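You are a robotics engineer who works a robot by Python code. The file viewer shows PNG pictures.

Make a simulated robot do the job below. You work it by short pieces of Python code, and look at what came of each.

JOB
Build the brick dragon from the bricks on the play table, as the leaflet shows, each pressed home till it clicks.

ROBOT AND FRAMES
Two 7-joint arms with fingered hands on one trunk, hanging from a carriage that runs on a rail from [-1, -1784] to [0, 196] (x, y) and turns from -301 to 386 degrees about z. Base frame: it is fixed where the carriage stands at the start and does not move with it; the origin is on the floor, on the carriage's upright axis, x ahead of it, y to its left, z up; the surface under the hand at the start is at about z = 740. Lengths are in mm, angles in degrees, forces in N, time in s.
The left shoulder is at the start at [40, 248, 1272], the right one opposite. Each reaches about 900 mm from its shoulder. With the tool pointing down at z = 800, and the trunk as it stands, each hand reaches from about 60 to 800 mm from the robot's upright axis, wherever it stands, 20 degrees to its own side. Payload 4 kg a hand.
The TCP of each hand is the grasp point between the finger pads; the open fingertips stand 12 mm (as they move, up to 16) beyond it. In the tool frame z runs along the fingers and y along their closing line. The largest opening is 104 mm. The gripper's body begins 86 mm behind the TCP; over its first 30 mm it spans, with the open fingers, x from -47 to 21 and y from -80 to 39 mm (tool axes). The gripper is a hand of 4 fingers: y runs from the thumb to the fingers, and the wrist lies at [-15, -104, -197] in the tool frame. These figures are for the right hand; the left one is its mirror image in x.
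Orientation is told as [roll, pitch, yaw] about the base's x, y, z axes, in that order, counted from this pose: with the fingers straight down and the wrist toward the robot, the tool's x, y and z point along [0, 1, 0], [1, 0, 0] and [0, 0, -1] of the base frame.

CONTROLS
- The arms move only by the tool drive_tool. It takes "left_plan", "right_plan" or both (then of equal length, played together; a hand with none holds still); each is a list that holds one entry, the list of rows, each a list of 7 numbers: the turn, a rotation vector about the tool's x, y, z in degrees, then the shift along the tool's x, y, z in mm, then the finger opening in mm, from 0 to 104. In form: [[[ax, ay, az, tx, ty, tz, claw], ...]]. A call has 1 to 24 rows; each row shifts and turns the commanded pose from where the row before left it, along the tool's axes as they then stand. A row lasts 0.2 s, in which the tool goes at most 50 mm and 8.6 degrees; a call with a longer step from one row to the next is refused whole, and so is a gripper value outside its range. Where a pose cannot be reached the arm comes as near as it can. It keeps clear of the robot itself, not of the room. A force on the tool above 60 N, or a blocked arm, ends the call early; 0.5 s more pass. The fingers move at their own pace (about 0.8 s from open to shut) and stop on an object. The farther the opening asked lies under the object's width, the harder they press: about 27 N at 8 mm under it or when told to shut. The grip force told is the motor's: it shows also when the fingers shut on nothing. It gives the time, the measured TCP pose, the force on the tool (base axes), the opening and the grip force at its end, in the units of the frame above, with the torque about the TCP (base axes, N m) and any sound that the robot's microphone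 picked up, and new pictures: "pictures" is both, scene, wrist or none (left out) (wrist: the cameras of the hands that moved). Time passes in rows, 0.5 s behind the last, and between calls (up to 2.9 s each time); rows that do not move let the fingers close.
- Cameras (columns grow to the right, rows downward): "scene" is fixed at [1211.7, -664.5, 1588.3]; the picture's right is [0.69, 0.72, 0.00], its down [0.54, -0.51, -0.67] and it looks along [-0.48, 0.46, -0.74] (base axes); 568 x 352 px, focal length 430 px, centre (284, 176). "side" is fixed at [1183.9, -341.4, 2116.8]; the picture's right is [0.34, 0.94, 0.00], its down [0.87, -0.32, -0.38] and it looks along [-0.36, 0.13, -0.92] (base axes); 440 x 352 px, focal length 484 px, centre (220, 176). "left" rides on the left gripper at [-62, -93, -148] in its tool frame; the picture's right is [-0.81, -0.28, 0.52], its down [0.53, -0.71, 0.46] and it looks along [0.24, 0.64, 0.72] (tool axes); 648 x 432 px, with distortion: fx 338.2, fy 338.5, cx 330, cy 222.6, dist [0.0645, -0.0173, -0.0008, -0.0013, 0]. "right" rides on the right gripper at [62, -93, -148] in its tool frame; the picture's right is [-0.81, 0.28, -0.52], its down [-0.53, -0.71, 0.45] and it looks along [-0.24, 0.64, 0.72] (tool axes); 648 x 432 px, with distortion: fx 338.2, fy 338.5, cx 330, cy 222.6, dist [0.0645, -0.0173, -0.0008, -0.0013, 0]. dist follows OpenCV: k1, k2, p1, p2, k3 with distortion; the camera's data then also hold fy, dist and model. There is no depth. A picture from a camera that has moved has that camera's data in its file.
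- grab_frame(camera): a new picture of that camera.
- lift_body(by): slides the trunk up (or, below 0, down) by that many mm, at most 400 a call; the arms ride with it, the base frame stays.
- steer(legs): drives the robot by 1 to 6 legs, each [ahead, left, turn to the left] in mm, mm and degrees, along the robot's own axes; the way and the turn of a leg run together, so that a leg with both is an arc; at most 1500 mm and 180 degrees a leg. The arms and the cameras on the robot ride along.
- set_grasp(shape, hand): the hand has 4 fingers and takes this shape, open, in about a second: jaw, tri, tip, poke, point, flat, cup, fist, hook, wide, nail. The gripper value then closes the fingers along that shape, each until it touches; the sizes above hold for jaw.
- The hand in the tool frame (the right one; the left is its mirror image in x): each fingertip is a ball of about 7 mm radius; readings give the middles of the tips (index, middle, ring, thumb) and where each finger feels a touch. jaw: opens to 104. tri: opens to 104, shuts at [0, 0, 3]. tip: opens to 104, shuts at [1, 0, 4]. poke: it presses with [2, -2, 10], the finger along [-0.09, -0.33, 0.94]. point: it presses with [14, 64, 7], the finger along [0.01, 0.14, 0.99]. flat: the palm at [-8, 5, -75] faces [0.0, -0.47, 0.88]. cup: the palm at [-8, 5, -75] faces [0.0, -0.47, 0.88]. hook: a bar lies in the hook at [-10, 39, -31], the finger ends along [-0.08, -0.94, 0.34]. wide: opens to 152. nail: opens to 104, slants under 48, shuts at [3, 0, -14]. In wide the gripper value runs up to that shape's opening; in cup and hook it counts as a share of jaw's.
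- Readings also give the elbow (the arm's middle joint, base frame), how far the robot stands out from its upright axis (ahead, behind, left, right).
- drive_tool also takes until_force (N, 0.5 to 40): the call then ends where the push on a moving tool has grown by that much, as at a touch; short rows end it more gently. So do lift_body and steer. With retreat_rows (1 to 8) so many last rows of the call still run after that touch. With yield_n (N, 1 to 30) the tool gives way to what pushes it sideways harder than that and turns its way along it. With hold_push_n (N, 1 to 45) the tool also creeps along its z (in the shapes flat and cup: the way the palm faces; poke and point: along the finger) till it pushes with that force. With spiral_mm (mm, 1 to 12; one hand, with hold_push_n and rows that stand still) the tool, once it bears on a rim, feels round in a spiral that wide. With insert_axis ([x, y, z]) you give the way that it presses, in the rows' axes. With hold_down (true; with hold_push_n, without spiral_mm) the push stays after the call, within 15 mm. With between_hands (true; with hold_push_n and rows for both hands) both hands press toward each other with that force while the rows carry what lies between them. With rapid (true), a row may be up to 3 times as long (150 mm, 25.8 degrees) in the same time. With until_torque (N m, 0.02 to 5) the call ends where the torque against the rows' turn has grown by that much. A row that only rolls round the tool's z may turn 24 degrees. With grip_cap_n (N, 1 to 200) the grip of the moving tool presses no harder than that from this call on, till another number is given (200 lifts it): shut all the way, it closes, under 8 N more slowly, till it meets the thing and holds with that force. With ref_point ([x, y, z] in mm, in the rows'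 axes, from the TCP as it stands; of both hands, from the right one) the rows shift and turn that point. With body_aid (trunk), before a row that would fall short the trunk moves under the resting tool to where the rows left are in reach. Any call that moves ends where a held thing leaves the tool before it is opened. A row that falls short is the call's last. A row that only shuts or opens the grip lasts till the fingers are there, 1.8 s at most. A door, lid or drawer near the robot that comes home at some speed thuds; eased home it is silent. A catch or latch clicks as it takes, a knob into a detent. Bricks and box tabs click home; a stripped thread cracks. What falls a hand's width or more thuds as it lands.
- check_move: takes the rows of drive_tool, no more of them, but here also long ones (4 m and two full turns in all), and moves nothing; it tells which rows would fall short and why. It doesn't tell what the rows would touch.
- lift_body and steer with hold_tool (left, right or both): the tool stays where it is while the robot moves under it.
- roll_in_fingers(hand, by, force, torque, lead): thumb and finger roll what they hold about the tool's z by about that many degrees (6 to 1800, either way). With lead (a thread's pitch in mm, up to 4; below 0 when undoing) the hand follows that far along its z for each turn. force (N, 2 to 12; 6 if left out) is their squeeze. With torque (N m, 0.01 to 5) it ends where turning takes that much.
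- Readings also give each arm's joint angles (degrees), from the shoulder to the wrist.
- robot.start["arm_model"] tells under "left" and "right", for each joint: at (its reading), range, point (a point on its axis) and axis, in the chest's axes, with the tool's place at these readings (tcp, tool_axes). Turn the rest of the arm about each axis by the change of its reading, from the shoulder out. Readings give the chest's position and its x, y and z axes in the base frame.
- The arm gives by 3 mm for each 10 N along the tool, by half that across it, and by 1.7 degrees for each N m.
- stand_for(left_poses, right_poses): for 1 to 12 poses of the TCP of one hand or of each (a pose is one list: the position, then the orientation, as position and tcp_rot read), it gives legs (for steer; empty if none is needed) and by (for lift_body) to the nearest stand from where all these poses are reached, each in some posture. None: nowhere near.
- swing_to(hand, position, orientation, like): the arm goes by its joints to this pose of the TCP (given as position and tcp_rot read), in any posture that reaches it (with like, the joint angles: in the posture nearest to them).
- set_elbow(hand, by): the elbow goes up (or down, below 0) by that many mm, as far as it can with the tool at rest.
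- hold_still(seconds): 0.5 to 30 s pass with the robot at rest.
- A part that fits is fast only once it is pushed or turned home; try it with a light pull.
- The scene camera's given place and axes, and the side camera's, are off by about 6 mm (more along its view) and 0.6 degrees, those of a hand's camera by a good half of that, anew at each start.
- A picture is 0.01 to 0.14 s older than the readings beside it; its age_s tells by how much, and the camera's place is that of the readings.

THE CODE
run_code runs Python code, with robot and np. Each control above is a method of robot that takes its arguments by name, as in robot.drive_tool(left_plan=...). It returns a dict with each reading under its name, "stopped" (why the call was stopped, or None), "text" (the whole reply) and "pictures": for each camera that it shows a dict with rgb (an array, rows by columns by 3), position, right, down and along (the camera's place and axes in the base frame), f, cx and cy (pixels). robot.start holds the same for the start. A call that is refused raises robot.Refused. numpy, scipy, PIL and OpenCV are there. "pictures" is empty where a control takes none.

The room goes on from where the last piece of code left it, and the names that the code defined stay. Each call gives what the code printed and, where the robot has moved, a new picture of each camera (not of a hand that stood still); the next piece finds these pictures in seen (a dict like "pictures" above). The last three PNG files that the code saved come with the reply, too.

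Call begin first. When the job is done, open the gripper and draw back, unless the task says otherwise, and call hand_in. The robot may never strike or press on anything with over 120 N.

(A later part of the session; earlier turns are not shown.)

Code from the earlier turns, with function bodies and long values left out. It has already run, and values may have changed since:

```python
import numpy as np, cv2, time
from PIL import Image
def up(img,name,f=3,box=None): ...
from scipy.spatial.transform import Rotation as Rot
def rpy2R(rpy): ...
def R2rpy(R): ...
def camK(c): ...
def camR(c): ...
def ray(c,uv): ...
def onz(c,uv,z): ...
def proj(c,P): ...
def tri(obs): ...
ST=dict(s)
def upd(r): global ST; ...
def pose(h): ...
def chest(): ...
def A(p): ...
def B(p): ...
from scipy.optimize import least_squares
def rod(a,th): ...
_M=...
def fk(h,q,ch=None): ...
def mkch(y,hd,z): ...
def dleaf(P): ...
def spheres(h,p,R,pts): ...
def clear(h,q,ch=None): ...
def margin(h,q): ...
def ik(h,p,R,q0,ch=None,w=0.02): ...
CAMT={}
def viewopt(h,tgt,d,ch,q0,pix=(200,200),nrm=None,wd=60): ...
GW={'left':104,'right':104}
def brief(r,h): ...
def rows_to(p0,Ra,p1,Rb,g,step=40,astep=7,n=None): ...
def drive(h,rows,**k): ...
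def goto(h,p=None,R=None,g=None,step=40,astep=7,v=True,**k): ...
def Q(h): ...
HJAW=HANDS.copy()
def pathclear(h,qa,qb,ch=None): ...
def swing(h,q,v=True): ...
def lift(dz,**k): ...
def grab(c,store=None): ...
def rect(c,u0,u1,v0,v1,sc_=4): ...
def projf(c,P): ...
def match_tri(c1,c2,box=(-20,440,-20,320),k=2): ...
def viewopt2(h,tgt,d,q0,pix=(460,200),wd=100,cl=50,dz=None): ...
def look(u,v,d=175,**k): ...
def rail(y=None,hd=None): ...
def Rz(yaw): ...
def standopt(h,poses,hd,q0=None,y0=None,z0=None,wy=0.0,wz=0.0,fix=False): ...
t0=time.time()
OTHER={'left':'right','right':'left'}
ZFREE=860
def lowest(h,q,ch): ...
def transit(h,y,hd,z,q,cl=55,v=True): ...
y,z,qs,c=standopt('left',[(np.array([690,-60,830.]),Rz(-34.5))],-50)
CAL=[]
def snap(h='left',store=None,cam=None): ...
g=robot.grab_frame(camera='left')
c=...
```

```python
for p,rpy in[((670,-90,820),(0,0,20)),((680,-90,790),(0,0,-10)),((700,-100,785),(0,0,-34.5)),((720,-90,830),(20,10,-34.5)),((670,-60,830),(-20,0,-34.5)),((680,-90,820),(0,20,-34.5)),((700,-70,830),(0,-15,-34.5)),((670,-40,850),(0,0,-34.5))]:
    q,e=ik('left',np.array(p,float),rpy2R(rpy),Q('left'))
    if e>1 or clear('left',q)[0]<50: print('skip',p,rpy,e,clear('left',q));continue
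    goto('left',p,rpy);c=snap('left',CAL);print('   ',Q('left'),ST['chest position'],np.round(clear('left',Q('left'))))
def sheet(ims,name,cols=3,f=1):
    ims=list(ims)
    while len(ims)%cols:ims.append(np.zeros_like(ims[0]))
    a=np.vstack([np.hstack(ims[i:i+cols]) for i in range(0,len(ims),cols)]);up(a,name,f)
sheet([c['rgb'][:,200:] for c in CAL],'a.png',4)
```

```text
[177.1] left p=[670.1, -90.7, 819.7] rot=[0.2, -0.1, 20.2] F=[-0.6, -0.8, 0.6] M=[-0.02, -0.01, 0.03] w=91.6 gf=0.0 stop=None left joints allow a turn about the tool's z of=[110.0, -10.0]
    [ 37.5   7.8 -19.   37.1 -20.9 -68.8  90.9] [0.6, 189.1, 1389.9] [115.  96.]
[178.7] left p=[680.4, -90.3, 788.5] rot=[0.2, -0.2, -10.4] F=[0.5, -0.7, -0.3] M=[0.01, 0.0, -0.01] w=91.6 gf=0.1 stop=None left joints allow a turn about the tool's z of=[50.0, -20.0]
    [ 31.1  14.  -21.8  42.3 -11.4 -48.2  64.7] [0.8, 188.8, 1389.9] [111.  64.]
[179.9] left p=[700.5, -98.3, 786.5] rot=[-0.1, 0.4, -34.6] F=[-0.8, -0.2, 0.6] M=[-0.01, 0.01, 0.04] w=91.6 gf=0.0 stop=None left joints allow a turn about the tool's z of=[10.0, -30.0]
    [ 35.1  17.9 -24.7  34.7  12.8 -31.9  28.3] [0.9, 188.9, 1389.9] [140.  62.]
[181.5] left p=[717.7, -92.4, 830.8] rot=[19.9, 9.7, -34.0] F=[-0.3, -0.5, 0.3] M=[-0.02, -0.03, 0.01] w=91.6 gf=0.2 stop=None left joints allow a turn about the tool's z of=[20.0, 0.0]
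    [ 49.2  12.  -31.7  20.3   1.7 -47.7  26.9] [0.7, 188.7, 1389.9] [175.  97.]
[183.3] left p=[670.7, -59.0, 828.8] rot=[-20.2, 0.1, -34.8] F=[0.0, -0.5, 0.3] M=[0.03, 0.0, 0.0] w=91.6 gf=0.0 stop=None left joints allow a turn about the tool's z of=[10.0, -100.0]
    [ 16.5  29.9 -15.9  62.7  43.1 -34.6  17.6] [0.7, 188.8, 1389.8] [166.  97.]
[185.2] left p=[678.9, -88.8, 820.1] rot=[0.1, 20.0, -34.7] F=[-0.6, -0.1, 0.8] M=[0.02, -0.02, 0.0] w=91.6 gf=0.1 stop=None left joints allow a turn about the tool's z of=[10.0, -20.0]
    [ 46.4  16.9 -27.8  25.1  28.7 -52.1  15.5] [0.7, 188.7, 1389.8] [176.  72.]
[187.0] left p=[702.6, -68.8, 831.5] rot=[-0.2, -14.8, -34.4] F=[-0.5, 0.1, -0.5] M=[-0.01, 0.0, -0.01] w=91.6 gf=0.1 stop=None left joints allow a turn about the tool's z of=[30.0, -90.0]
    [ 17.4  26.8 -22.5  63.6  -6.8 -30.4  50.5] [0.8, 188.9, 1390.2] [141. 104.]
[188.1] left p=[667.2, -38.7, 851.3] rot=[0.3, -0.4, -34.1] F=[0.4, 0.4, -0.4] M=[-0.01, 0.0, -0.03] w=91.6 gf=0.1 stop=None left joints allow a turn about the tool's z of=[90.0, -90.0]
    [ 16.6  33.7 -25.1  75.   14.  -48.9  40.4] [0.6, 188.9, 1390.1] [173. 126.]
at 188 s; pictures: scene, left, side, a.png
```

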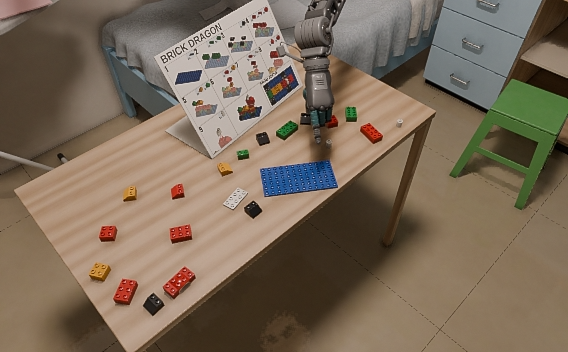

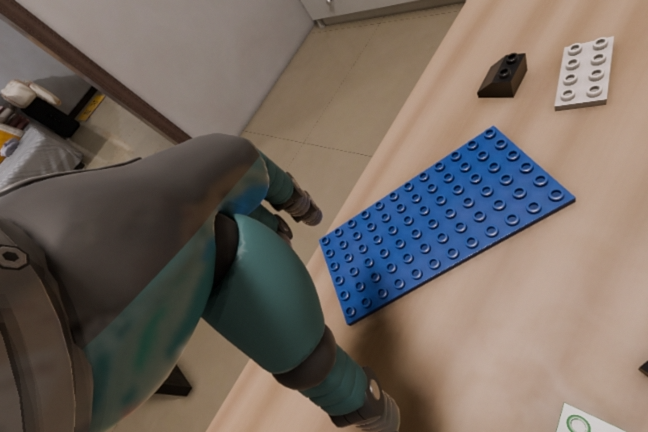

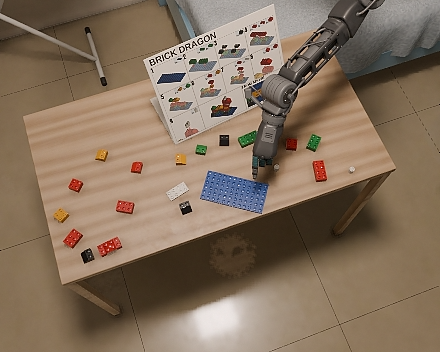

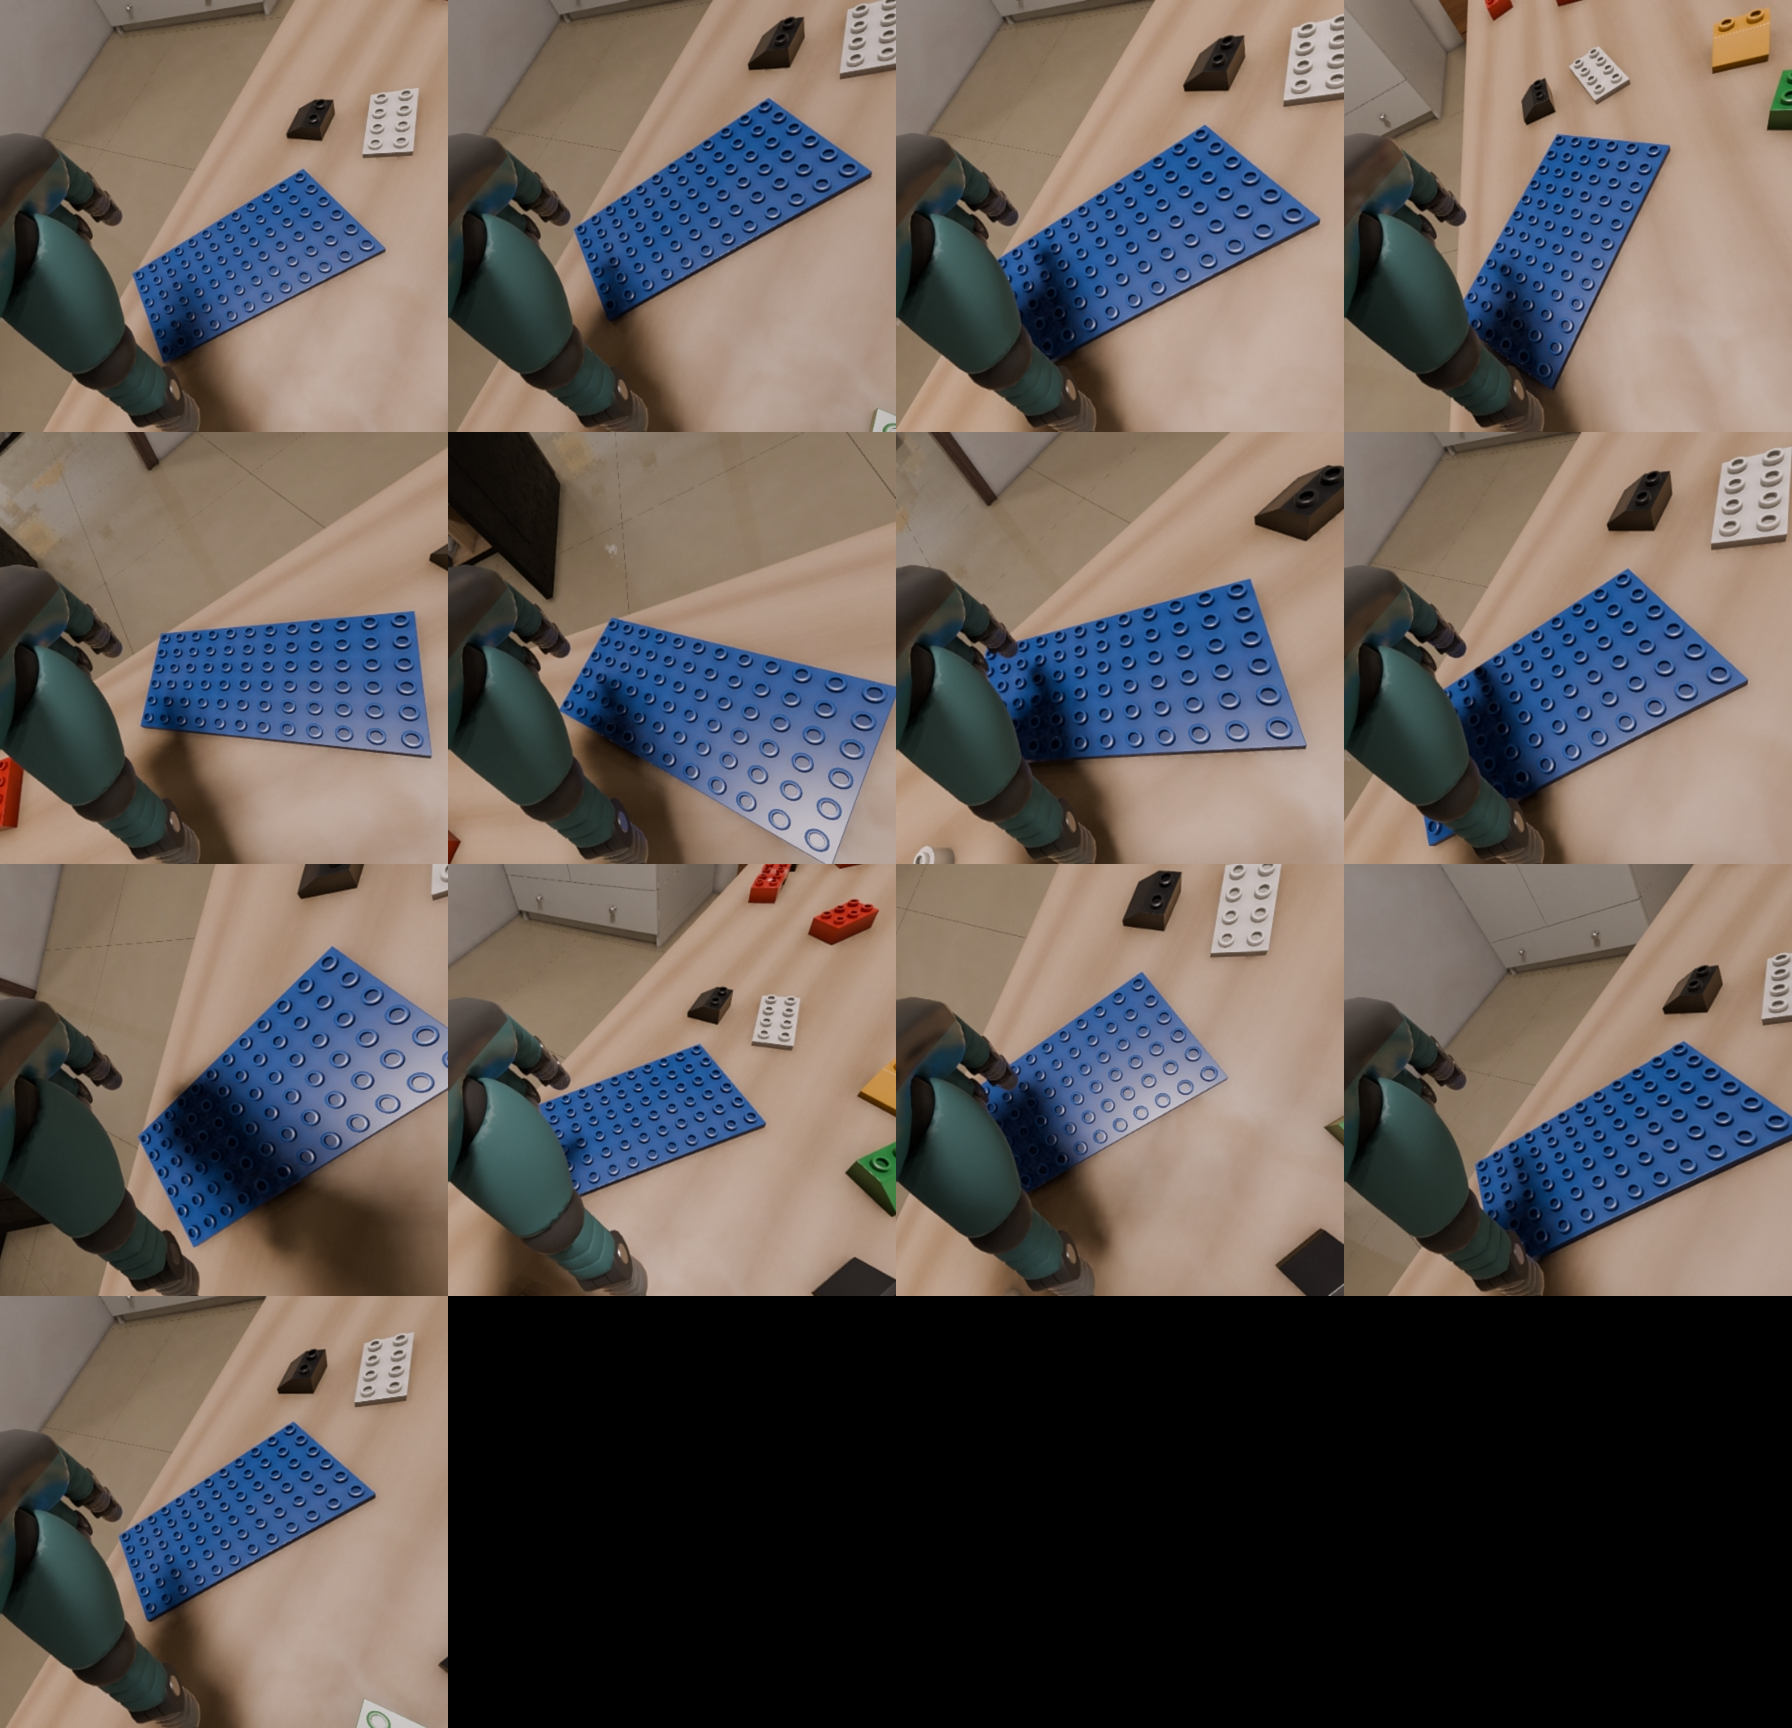

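```python
from scipy.ndimage import map_coordinates, gaussian_filter
D=dict(P=16.0,gap=0.1,H=19.2,hp=6.4,hb=3.2,rs=4.7,ri=3.2,hs=3.2,lip=4.0,rr=7.8)
def prism(prof,w):
    # convex profile in (x,z), counter-clockwise, extruded along y by +-w
    prof=np.array(prof,float);n=len(prof);pl=[[0,1,0,w],[0,-1,0,w]];E=[]
    for i in range(n):
        a=prof[i];b=prof[(i+1)%n];t=b-a;nn=np.array([t[1],-t[0]])/np.linalg.norm(t);pl.append([nn[0],0,nn[1],nn@a])
        for sgn in(1,-1):E.append(([a[0],sgn*w,a[1]],[b[0],sgn*w,b[1]]))
        E.append(([a[0],-w,a[1]],[a[0],w,a[1]]))
    return np.array(pl),E
def model(kind,nx=2,ny=2,d=None,ds=1.5):
    d=d or D;P=d['P'];a=nx*P/2-d['gap'];w=ny*P/2-d['gap'];h={'plate':d['hp'],'base':d['hb']}.get(kind,d['H'])
    st=[((i-(nx-1)/2)*P,(j-(ny-1)/2)*P) for i in range(nx) for j in range(ny)];cyl=[];sol=[];E=[];circ=[]
    if kind=='slope':
        pl,E=prism([(-a,0),(a,0),(a,d['lip']),(0,h),(-a,h)],w);st=[q for q in st if q[0]<0];sol=[pl]
    elif kind=='round':
        cyl.append((0,0,0,h,d['rr']));circ+=[(0,0,0,d['rr'],0),(0,0,h,d['rr'],0)]
    else:
        pl,E=prism([(-a,0),(a,0),(a,h),(-a,h)],w);sol=[pl]
    X=[];T=[];K=[]
    for p,q in E:
        p=np.array(p);q=np.array(q);L=np.linalg.norm(q-p);n=max(2,int(L/ds));t=(np.arange(n)+.5)/n
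        x=p+t[:,None]*(q-p);keep=np.ones(n,bool)
        if L>5: keep=(t*L>1)&((1-t)*L>1)
        if kind=='arch': keep&=~((x[:,2]<1)&(np.abs(x[:,0])<P+1))
        x=x[keep];X.append(x);T.append(np.tile((q-p)/L,(len(x),1)));K.append(np.where(x[:,2]<0.01,3,0))
    for x,y in st:
        cyl.append((x,y,h,h+d['hs'],d['rs']));circ+=[(x,y,h+d['hs'],d['rs'],1),(x,y,h+d['hs'],d['ri'],2),(x,y,h,d['rs'],4)]
    for x,y,z,r,k in circ:
        n=max(10,int(2*np.pi*r/ds/1.3));th=np.arange(n)*2*np.pi/n
        X.append(np.c_[x+r*np.cos(th),y+r*np.sin(th),np.full(n,z)]);T.append(np.c_[-np.sin(th),np.cos(th),np.zeros(n)]);K.append(np.full(n,3 if z==0 else k))
    return dict(kind=kind,nx=nx,ny=ny,h=h,X=np.vstack(X),T=np.vstack(T),K=np.concatenate(K),sol=sol,cyl=np.array(cyl))
def occl(m,R,t,X,cp):
    # which world points X are hidden from cp by part m at pose R,t
    o=(X-t)@R;c=(cp-t)@R;dv=c-o;L=np.linalg.norm(dv,axis=1,keepdims=True);dv=dv/L;hid=np.zeros(len(X),bool)
    for pl in m['sol']:
        num=(pl[:,3]-0.06)-o@pl[:,:3].T;den=dv@pl[:,:3].T
        with np.errstate(divide='ignore',invalid='ignore'):tt=num/den
        t0=np.where(den<0,tt,-1e9).max(1);t1=np.where(den>0,tt,1e9).min(1)
        hid|=(t1>np.maximum(t0,0)+0.05)
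    cy=m['cyl'];ox=o[:,0:1]-cy[:,0];oy=o[:,1:2]-cy[:,1];A_=(dv[:,0]**2+dv[:,1]**2)[:,None]+1e-12;B_=ox*dv[:,0:1]+oy*dv[:,1:2];C_=ox*ox+oy*oy-(cy[:,4]-0.08)**2
    disc=B_*B_-A_*C_;sq=np.sqrt(np.maximum(disc,0));ta=(-B_-sq)/A_;tb=(-B_+sq)/A_
    z0=(cy[:,2]-o[:,2:3])/dv[:,2:3];z1=(cy[:,3]-0.06-o[:,2:3])/dv[:,2:3]
    lo=np.maximum(np.maximum(ta,np.minimum(z0,z1)),0);hi=np.minimum(tb,np.maximum(z0,z1))
    return hid|((disc>0)&(hi>lo+0.05)).any(1)
def imf(c):
    if 'imf' not in c:c['imf']=gaussian_filter(c['rgb'].astype(np.float32),(0.5,0.5,0))
    return c['imf']
def measure(c,X,T,rng_,thr=6):
    uv=projf(c,X);tv=projf(c,X+0.2*T)-uv;tv/=np.linalg.norm(tv,axis=1,keepdims=True)+1e-9;n=np.c_[-tv[:,1],tv[:,0]]
    st=0.25;ss=np.arange(-rng_-1,rng_+1.01,st);pp=(uv[:,None,:]+ss[None,:,None]*n[:,None,:]).astype(np.float32)
    v=cv2.remap(imf(c),pp[...,0],pp[...,1],cv2.INTER_CUBIC,borderMode=cv2.BORDER_REPLICATE)
    g=np.linalg.norm(v[:,4:]-v[:,:-4],axis=2);ss=ss[2:-2]
    pk=(g[:,1:-1]>=g[:,:-2])&(g[:,1:-1]>g[:,2:]);sc_=np.where(pk,g[:,1:-1]*np.exp(-0.5*(ss[1:-1]/(rng_*0.8))**2),0)
    j=sc_.argmax(1)+1;i=np.arange(len(X));a,b,cc=g[i,j-1],g[i,j],g[i,j+1]
    off=ss[j]+st*np.clip(0.5*(a-cc)/(a-2*b+cc-1e-9),-1,1);ok=(sc_.max(1)>0)&(b>thr)
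    return uv+off[:,None]*n,n,ok,b
def inview(c,X,mask=None):
    uv=projf(c,X);H,W=c['rgb'].shape[:2];ok=(uv[:,0]>3)&(uv[:,0]<W-4)&(uv[:,1]>3)&(uv[:,1]<H-4)
    mask=c.get('mask') if mask is None else mask
    if mask is not None:
        ij=np.clip(uv.round().astype(int),0,[W-1,H-1]);ok&=~mask[ij[:,1],ij[:,0]]
    return ok
def vis(c,parts,others=(),kinds=(0,1,2,3,4)):
    Xs=[];Ts=[];Ks=[]
    for m,R,t in parts:
        k=np.isin(m['K'],kinds);Xs.append(m['X'][k]@R.T+t);Ts.append(m['T'][k]@R.T);Ks.append(m['K'][k])
    X=np.vstack(Xs);T=np.vstack(Ts);K=np.concatenate(Ks);ok=inview(c,X);X,T,K=X[ok],T[ok],K[ok]
    for m,R,t in list(parts)+list(others):
        if len(X): ok=~occl(m,R,t,X,np.array(c['position']));X,T,K=X[ok],T[ok],K[ok]
    return X,T,K
def fit(cs,parts,ctr,sig,sched=((8,(0,3)),(4,(0,3)),(2,(0,3)),(1.2,(0,1,2,3,4)),(1,(0,1,2,3,4)),(1,(0,1,2,3,4))),others=(),axes=np.eye(3),kw={0:1,1:.6,2:.6,3:.6,4:.5}):
    """rigid correction (rot vec deg, shift mm in 'axes') of the parts about ctr; sig: prior sigmas (6)"""
    x=np.zeros(6);sig=np.array(sig,float);ctr=np.array(ctr,float)
    def tf(x):
        dR=Rot.from_rotvec(axes@x[:3],degrees=True).as_matrix();return dR,ctr+axes@x[3:]-dR@ctr
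    for rg_,kinds in sched:
        dR,dt=tf(x);cur=[(m,dR@R,dR@t+dt) for m,R,t in parts];obs=[]
        for c in cs:
            X,T,K=vis(c,cur,others,kinds)
            if len(X)<3:continue
            tg,n,ok,g=measure(c,X,T,rg_);w=np.array([kw[k] for k in K])*np.minimum(g/25,1)
            obs.append((c,((X-dt)@dR)[ok],tg[ok],n[ok],w[ok]))
        def r0(x):
            dR,dt=tf(x);return np.concatenate([((projf(c,X@dR.T+dt)-tg)*n).sum(1) for c,X,tg,n,w in obs])
        W=np.concatenate([o[4] for o in obs]);s0=max(0.35,rg_*0.3)
        for it in range(5):
            r=r0(x);J=np.array([(r0(x+1e-3*e)-r)/1e-3 for e in np.eye(6)]).T;w=W/(1+(r/s0)**2)/0.8**2
            Hs=J.T@(J*w[:,None])+np.diag(1/sig**2);x=x-np.linalg.solve(Hs,J.T@(w*r)+x/sig**2)
    r=r0(x);dR,dt=tf(x)
    return dict(x=x,dR=dR,dt=dt,parts=[(m,dR@R,dR@t+dt) for m,R,t in parts],n=len(r),rms=float(np.sqrt(np.average(np.minimum(r*r,1),weights=W))),sd=np.sqrt(np.diag(np.linalg.inv(Hs))))
def overlay(c,parts,others=(),f=5,box=None,pad=15,col=(255,255,0),usemask=True):
    X,T,K=vis(c if usemask else {**c,'mask':None},parts,others);uv=projf(c,X);H,W=c['rgb'].shape[:2]
    if box is None:box=(max(0,int(uv[:,0].min()-pad)),max(0,int(uv[:,1].min()-pad)),min(W,int(uv[:,0].max()+pad)),min(H,int(uv[:,1].max()+pad)))
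    im=cv2.resize(c['rgb'][box[1]:box[3],box[0]:box[2]],None,fx=f,fy=f,interpolation=cv2.INTER_CUBIC)
    for p in (uv-box[:2]+0.5)*f-0.5: cv2.circle(im,(int(round(p[0]*8)),int(round(p[1]*8))),8,col,-1,cv2.LINE_AA,3)
    return im
def rz(a): return rod([0,0,1],np.radians(a))
# hand mask, left, tip shape open
MOPEN=np.zeros((432,648),np.uint8)
cv2.fillPoly(MOPEN,[np.array([(0,185),(140,152),(215,127),(258,137),(300,178),(330,215),(322,235),(300,238),(328,290),(340,335),(388,372),(406,410),(404,432),(345,432),(270,385),(205,330),(130,432),(0,432)])],1);MOPEN=MOPEN>0
for c in CAL:c['mask']=MOPEN
MB=model('base',12,6)
cn=onz(CAL[-1],[(493,126),(576,200),(349,324),(319,240)],744);print(cn,np.linalg.norm(cn-np.roll(cn,1,0),axis=1))
pc=cn.mean(0);pc[2]=741;dv=cn[2]+cn[3]-cn[0]-cn[1];pyaw=np.degrees(np.arctan2(dv[1],dv[0]));print(pc,pyaw)
F=[]
for c in CAL:
    o=fit([c],[(MB,rz(pyaw),pc)],pc,[3,3,3,10,10,10],sched=((10,(0,)),(6,(0,)),(3,(0,3)),(1.5,(0,1,2,3,4)),(1,(0,1,2,3,4)),(1,(0,1,2,3,4))));F.append(o);print(o['x'],o['n'],round(o['rms'],2),o['sd'])
Image.fromarray(overlay(CAL[7],F[7]['parts'])).save('a.png')
```

```text
[[ 685.48 -232.74  744.  ]
 [ 604.74 -177.76  744.  ]
 [ 712.11  -20.68  744.  ]
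 [ 792.95  -73.44  744.  ]] [192.17  97.69 190.27  96.53]
[ 698.82 -126.15  741.  ] 55.82020212706626
[-0.94 -1.41  0.19  0.14  0.42  1.83] 2688 0.57 [0.12 0.13 0.06 0.08 0.06 0.17]
[-0.82 -1.1   0.07 -0.26  1.09  0.83] 2555 0.64 [0.09 0.09 0.05 0.07 0.07 0.12]
[-0.05 -0.83  0.34 -0.51  2.46  3.23] 1963 0.57 [0.11 0.09 0.05 0.07 0.07 0.15]
[-0.33 -0.97  0.38  0.3   4.42  2.98] 2338 0.6 [0.13 0.1  0.05 0.07 0.12 0.21]
[-0.94 -1.46  0.14 -0.47 -1.81  1.39] 2679 0.6 [0.09 0.12 0.04 0.06 0.04 0.13]
[ 0.17  0.74  0.23  1.13 -3.09  2.91] 2683 0.49 [0.09 0.11 0.03 0.04 0.02 0.09]
[-1.48 -2.97  0.67  1.11 -1.42 -1.61] 1665 0.62 [0.12 0.13 0.05 0.07 0.05 0.15]
[-0.59 -1.3   0.38 -0.58  0.76  2.31] 1650 0.6 [0.09 0.11 0.05 0.06 0.05 0.12]
[0.29 0.41 0.28 0.86 0.87 1.94] 2570 0.5 [0.08 0.1  0.03 0.04 0.03 0.09]
[ 0.03 -1.5   0.7  -0.96  1.1   2.95] 1871 0.61 [0.15 0.13 0.08 0.12 0.16 0.3 ]
[ 0.27 -0.3   0.38  0.33 -1.    0.97] 1899 0.54 [0.2  0.19 0.06 0.06 0.05 0.25]
[-0.49 -0.8   0.2  -1.84  2.83  4.63] 1691 0.6 [0.1  0.08 0.06 0.09 0.09 0.16]
[-0.8  -1.14  0.17 -0.87  0.82  1.73] 2647 0.61 [0.1  0.1  0.06 0.08 0.07 0.14]
at 188 s; pictures: a.png
```

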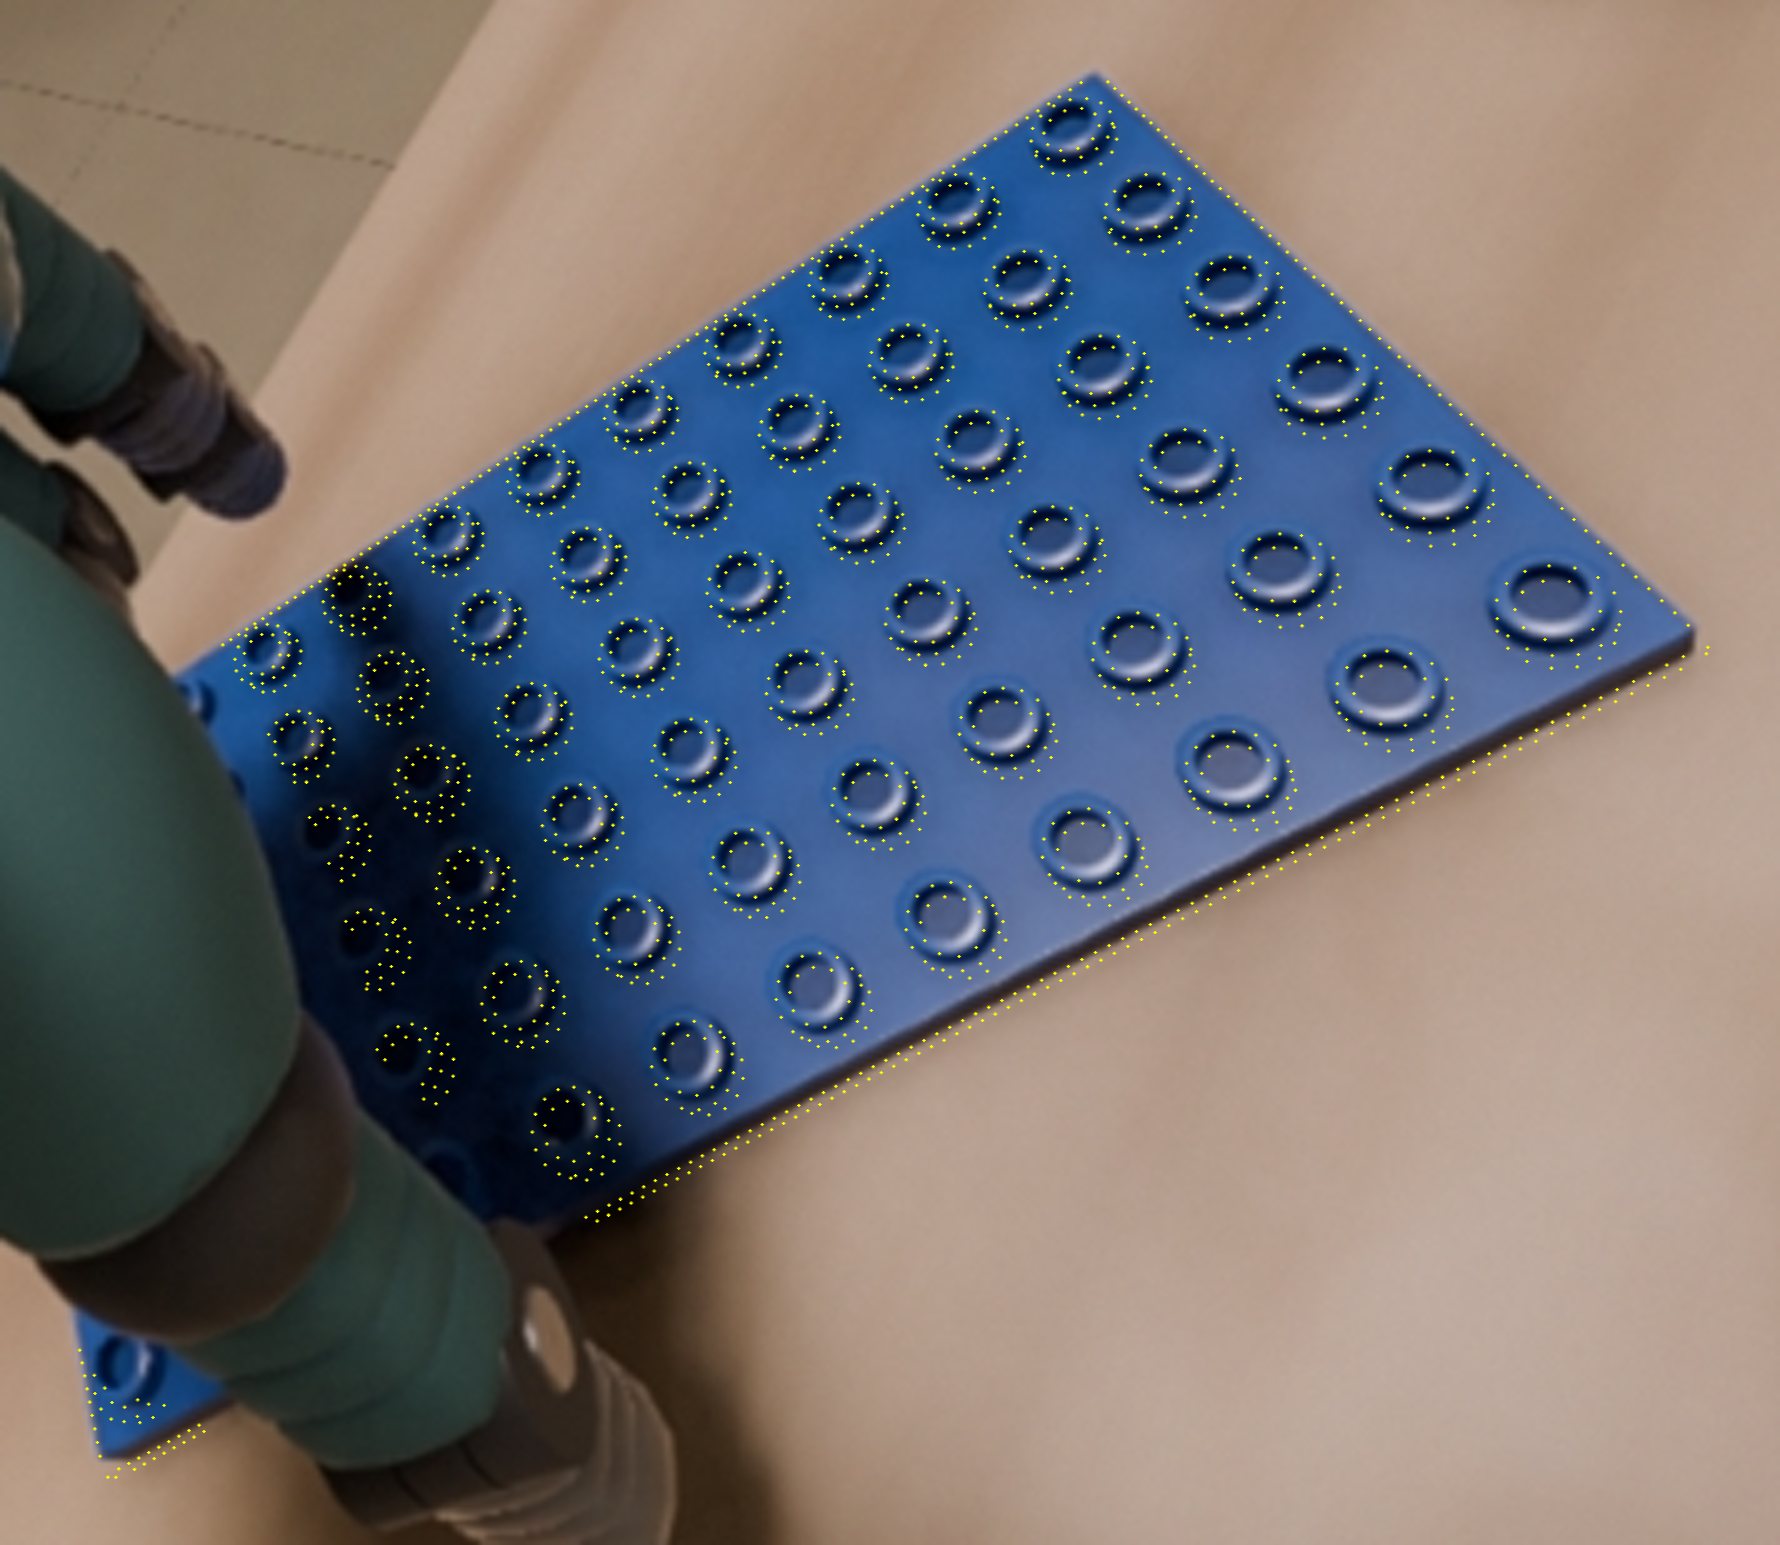

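```python
_model0=model
def model(kind,nx=2,ny=2,d=None,ds=1.5):
    m=_model0(kind,nx,ny,d,ds);N=np.zeros((len(m['X']),2,3))
    if m['sol']:
        pl=m['sol'][0];e=np.abs(m['X']@pl[:,:3].T-pl[:,3]);ii=np.argsort(e,axis=1)[:,:2];N=pl[ii,:3]
        N[~np.isin(m['K'],(0,3))]=0
    else:
        X=m['X'];N[:,0,:2]=X[:,:2]/np.linalg.norm(X[:,:2],axis=1,keepdims=True);N[:,1,2]=np.where(X[:,2]>1,1,-1);N[~np.isin(m['K'],(0,3))]=0
    m['N']=N;return m
def vis(c,parts,others=(),kinds=(0,1,2,3,4)):
    Xs=[];Ts=[];Ks=[];cp=np.array(c['position'])
    for m,R,t in parts:
        if kinds=='sil':
            v=(cp-t)@R-m['X'];k=(m['N'][:,0]*v).sum(1)*(m['N'][:,1]*v).sum(1)<0
        else:k=np.isin(m['K'],kinds)
        Xs.append(m['X'][k]@R.T+t);Ts.append(m['T'][k]@R.T);Ks.append(m['K'][k])
    X=np.vstack(Xs);T=np.vstack(Ts);K=np.concatenate(Ks);ok=inview(c,X);X,T,K=X[ok],T[ok],K[ok]
    for m,R,t in list(parts)+list(others):
        if len(X): ok=~occl(m,R,t,X,cp);X,T,K=X[ok],T[ok],K[ok]
    return X,T,K
ALL=(0,1,2,3,4)
t0=time.time()
for hb in(4.8,6.4):
  for hs in (3.2,4.5):
    D.update(hb=hb,hs=hs);MB=model('base',12,6);F=[]
    for c in [CAL[i] for i in(1,4,7)]:
        o=fit([c],[(MB,rz(pyaw),pc)],pc,[3,3,3,10,10,10],sched=((10,'sil'),(6,'sil'),(3,'sil'),(1.5,(0,3)),(1,(0,3))));F.append(o);print(hb,hs,o['x'],o['n'],round(o['rms'],2))
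    if hs==3.2 and hb==4.8:Image.fromarray(overlay(CAL[7],F[2]['parts'],box=(440,130,610,310),f=7)).save('a.png')
    if hs==4.5 and hb==6.4:Image.fromarray(overlay(CAL[7],F[2]['parts'],box=(440,130,610,310),f=7)).save('b.png')
print(time.time()-t0)
```

```text
4.8 3.2 [-0.   -0.03  0.13  0.43  0.59 -0.58] 501 0.22
4.8 3.2 [ 0.01  0.21  0.08  0.19 -2.33 -0.09] 500 0.21
4.8 3.2 [-0.06  0.14  0.22  0.49 -0.08  0.18] 342 0.27
4.8 4.5 [-0.05 -0.06  0.13  0.46  0.59 -0.57] 462 0.19
4.8 4.5 [ 0.01  0.21  0.08  0.19 -2.33 -0.09] 500 0.21
4.8 4.5 [-0.07  0.13  0.22  0.49 -0.07  0.2 ] 320 0.26
6.4 3.2 [-0.    0.06  0.12  0.57  0.52 -2.24] 499 0.31
6.4 3.2 [ 0.13  0.15  0.12  0.34 -2.46 -1.93] 497 0.17
6.4 3.2 [ 0.01  0.07  0.24  0.61 -0.26 -1.59] 339 0.24
6.4 4.5 [-0.04  0.01  0.12  0.59  0.5  -2.23] 460 0.29
6.4 4.5 [ 0.13  0.15  0.12  0.34 -2.46 -1.93] 497 0.17
6.4 4.5 [ 0.04 -0.04  0.27  0.61 -0.3  -1.6 ] 318 0.21
1.9939630031585693
at 188 s; pictures: a.png, b.png
```

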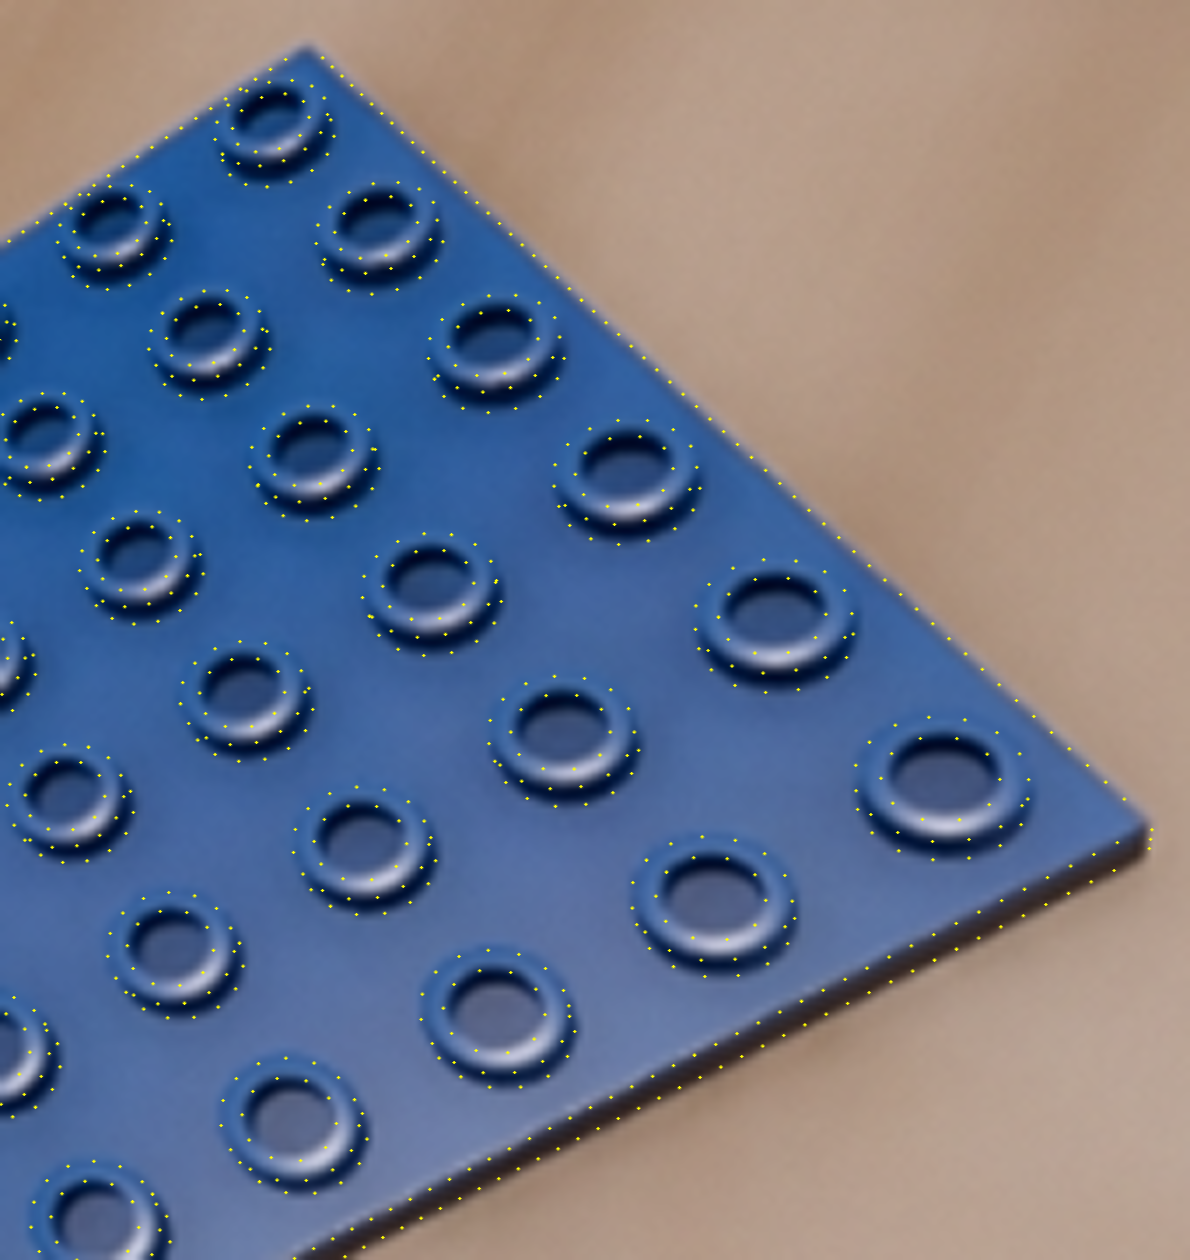

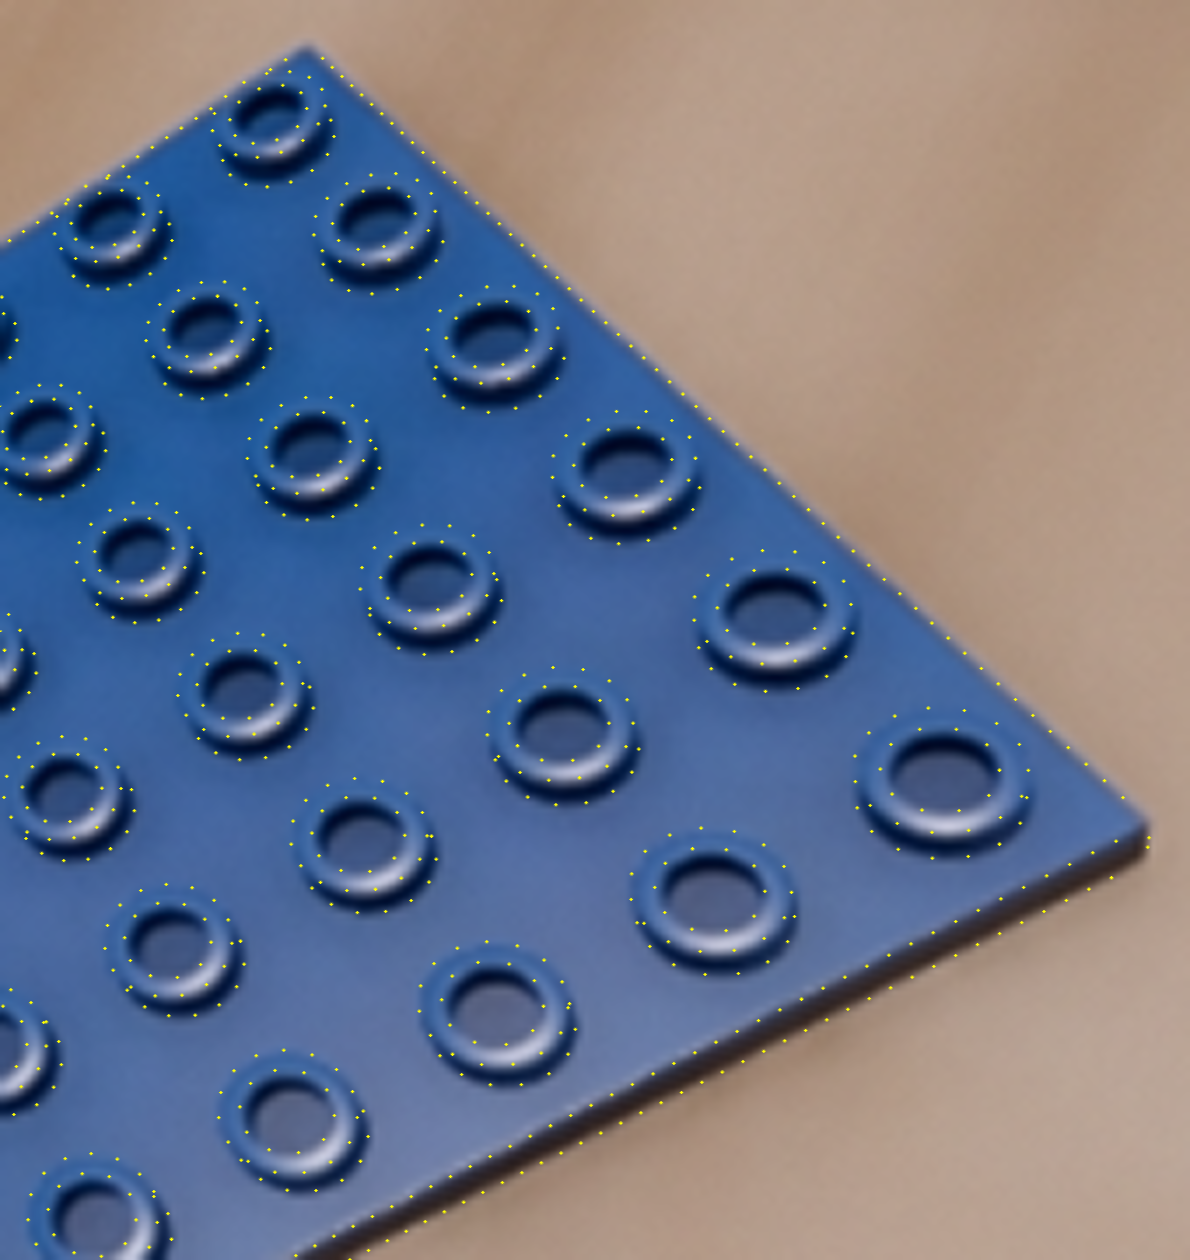

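```python
D.update(hb=6.0,hs=3.3,rs=4.65,ri=3.0);MB=model('base',12,6)
SCH=((10,'sil'),(6,'sil'),(3,'sil'),(1.5,(0,3)),(1.2,ALL),(1,ALL))
F=[fit([c],[(MB,rz(pyaw),pc)],pc,[3,3,3,10,10,10],sched=SCH) for c in CAL]
def dimfit(F,cs,keys,kind,nx,ny):
    # linear estimate of dimension corrections with per-view pose free
    m0=model(kind,nx,ny);dX=[]
    for k in keys:
        d=dict(D);d[k]+=1e-3;m1=model(kind,nx,ny,d);assert len(m1['X'])==len(m0['X']),k;dX.append((m1['X']-m0['X'])/1e-3)
    Hs=np.eye(len(keys))*1e-3;b=np.zeros(len(keys))
    for o,c in zip(F,cs):
        m,R,t=o['parts'][0];X=m0['X']@R.T+t;ok=inview(c,X)&~occl(m0,R,t,X,c['position']);X=X[ok]
        tg,n,k2,g=measure(c,X,m0['T'][ok]@R.T,1.2);f=lambda X:((projf(c,X)-tg)*n).sum(1);r=f(X)
        J=[(f(X+1e-3*d[ok]@R.T)-r)/1e-3 for d in dX]+[(f(X+1e-3*e)-r)/1e-3 for e in np.eye(3)]+[(f(X+1e-5*np.cross(e,X-t))-r)/1e-3 for e in np.eye(3)]
        J=np.array(J).T;w=k2*np.minimum(g/25,1)/(1+(r/.4)**2);A_=J.T@(J*w[:,None]);bb=J.T@(w*r);k=len(keys);Sx=A_[:k,k:]@np.linalg.inv(A_[k:,k:])
        Hs+=A_[:k,:k]-Sx@A_[k:,:k];b+=bb[:k]-Sx@bb[k:]
    return dict(zip(keys,-np.linalg.solve(Hs,b)))
for it in range(2):
    dd=dimfit(F,CAL,['hb','hs','rs','ri','gap'],'base',12,6);print(dd)
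    for k in dd:D[k]+=float(dd[k])
    D['hb']=round(D['hb'],2)+0.003
    MB=model('base',12,6);F=[fit([c],[(MB,rz(pyaw),pc)],pc,[3,3,3,10,10,10],sched=SCH) for c in CAL]
print(D)
for o in F:print(o['x'],o['n'],round(o['rms'],2))
# plate pose in camera frames
PC=[(camR(c).T@o['parts'][0][1],camR(c).T@(o['parts'][0][2]-c['position'])) for o,c in zip(F,CAL)]
def he(src,scale=False):
    def f(x,raw=False):
        dR=Rot.from_rotvec(x[:3],degrees=True).as_matrix();out=[];k=1+x[10]/100 if scale else 1
        for (Rp,tp),c in zip(PC,CAL):
            if src=='cam':Rc=camR(c);p=c['position']
            else:Rc=c['tR']@CAMT['left'][1];p=c['tp']+c['tR']@np.array([-62,-93,-148.])
            t=p+Rc@x[3:6]+Rc@dR@tp*k;R=Rc@dR@Rp
            out.append(np.r_[t-x[6:9],Rot.from_matrix(R@rz(x[9]).T).as_rotvec(degrees=True)*(1 if raw else 2)])
        return np.array(out) if raw else np.r_[np.ravel(out),x[10]*1e-3]
    o=least_squares(f,np.r_[np.zeros(6),pc,pyaw,0]);return o.x,f(o.x,True)
for src in('cam','tcp'):
    for sc_ in(False,True):
        x,r=he(src,sc_);print(src,x,r.std(0))
print(he('cam')[1])
```

```text
{'hb': np.float64(-0.22164284459311326), 'hs': np.float64(0.47209212951250984), 'rs': np.float64(-0.06633999742924074), 'ri': np.float64(-0.0075004479743730436), 'gap': np.float64(0.0886775914719275)}
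{'hb': np.float64(-0.09206628305913166), 'hs': np.float64(0.23865628710607492), 'rs': np.float64(-0.009032688119729165), 'ri': np.float64(-0.02340217076917988), 'gap': np.float64(0.057661590094414114)}
{'P': 16.0, 'gap': 0.2463391815663416, 'H': 19.2, 'hp': 6.4, 'hb': 5.6930000000000005, 'rs': 4.57462731445103, 'ri': 2.969097381256447, 'hs': 4.0107484166185845, 'lip': 4.0, 'rr': 7.8}
[0.   0.11 0.17 0.67 0.07 0.23] 2421 0.32
[-0.1  -0.11  0.09  0.36  0.71 -0.94] 2498 0.28
[ 0.13 -0.06  0.24  0.87  0.79 -0.76] 2256 0.31
[ 0.11  0.06  0.26  1.38  3.19 -0.27] 2354 0.31
[-0.09  0.14  0.07 -0.01 -2.26 -0.4 ] 2518 0.3
[ 0.06 -0.14  0.29  1.51 -2.96 -0.73] 2551 0.38
[ 0.    0.08  0.27  0.89 -0.9  -0.68] 1946 0.29
[-0.05 -0.04  0.24  0.31 -0.04 -0.21] 1867 0.3
[ 0.06 -0.04  0.21  0.77  0.82 -0.73] 2442 0.36
[ 0.12 -0.05  0.19  0.59 -0.1  -0.62] 1868 0.37
[-0.22 -1.01  0.46  0.23 -1.   -1.71] 1806 0.51
[-0.21 -0.06  0.08  0.77 -0.58 -0.97] 2286 0.29
[-0.12 -0.05  0.14 -0.37  0.51  0.15] 2450 0.31
cam [  -0.12   -0.05   -0.1    -2.25   -1.95    2.16  702.76 -126.31  740.72   56.18    0.  ] [0.37 0.56 0.74 0.12 0.29 0.1 ]
cam [  -0.14   -0.06   -0.12   -2.42   -2.13   -0.17  702.82 -126.64  739.81   56.21    1.18] [0.29 0.52 0.69 0.12 0.29 0.1 ]
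tcp [   0.15    0.03    0.2    -2.3    -1.37    2.75  702.53 -126.83  740.19   55.75    0.  ] [0.63 0.59 0.82 0.08 0.31 0.1 ]
tcp [   0.14    0.03    0.19   -2.38   -1.44    1.67  702.56 -126.98  739.77   55.77    0.54] [0.62 0.57 0.82 0.08 0.31 0.1 ]
[[ 0.26 -0.1   0.9   0.04  0.15 -0.03]
 [ 0.06  0.47 -0.3  -0.07 -0.07 -0.11]
 [ 0.47  0.57 -0.07  0.16 -0.02  0.03]
 [ 0.12  1.05  0.38  0.16  0.07  0.05]
 [-0.79 -0.39  0.27 -0.08  0.19 -0.14]
 [-0.03 -0.22 -0.04  0.05 -0.09  0.08]
 [ 0.35  0.31 -0.01  0.01  0.13  0.07]
 [-0.13 -0.32  0.45 -0.02  0.    0.03]
 [ 0.35  0.27 -0.1   0.09 -0.06  0.01]
 [ 0.14 -0.2  -0.61  0.18  0.03 -0.04]
 [-0.27 -1.11 -2.12 -0.14 -1.    0.24]
 [ 0.16 -0.76  0.49 -0.21  0.01 -0.13]
 [-0.7   0.41  0.78 -0.09 -0.01 -0.06]]
at 188 s; pictures: none, as the robot has not moved
```

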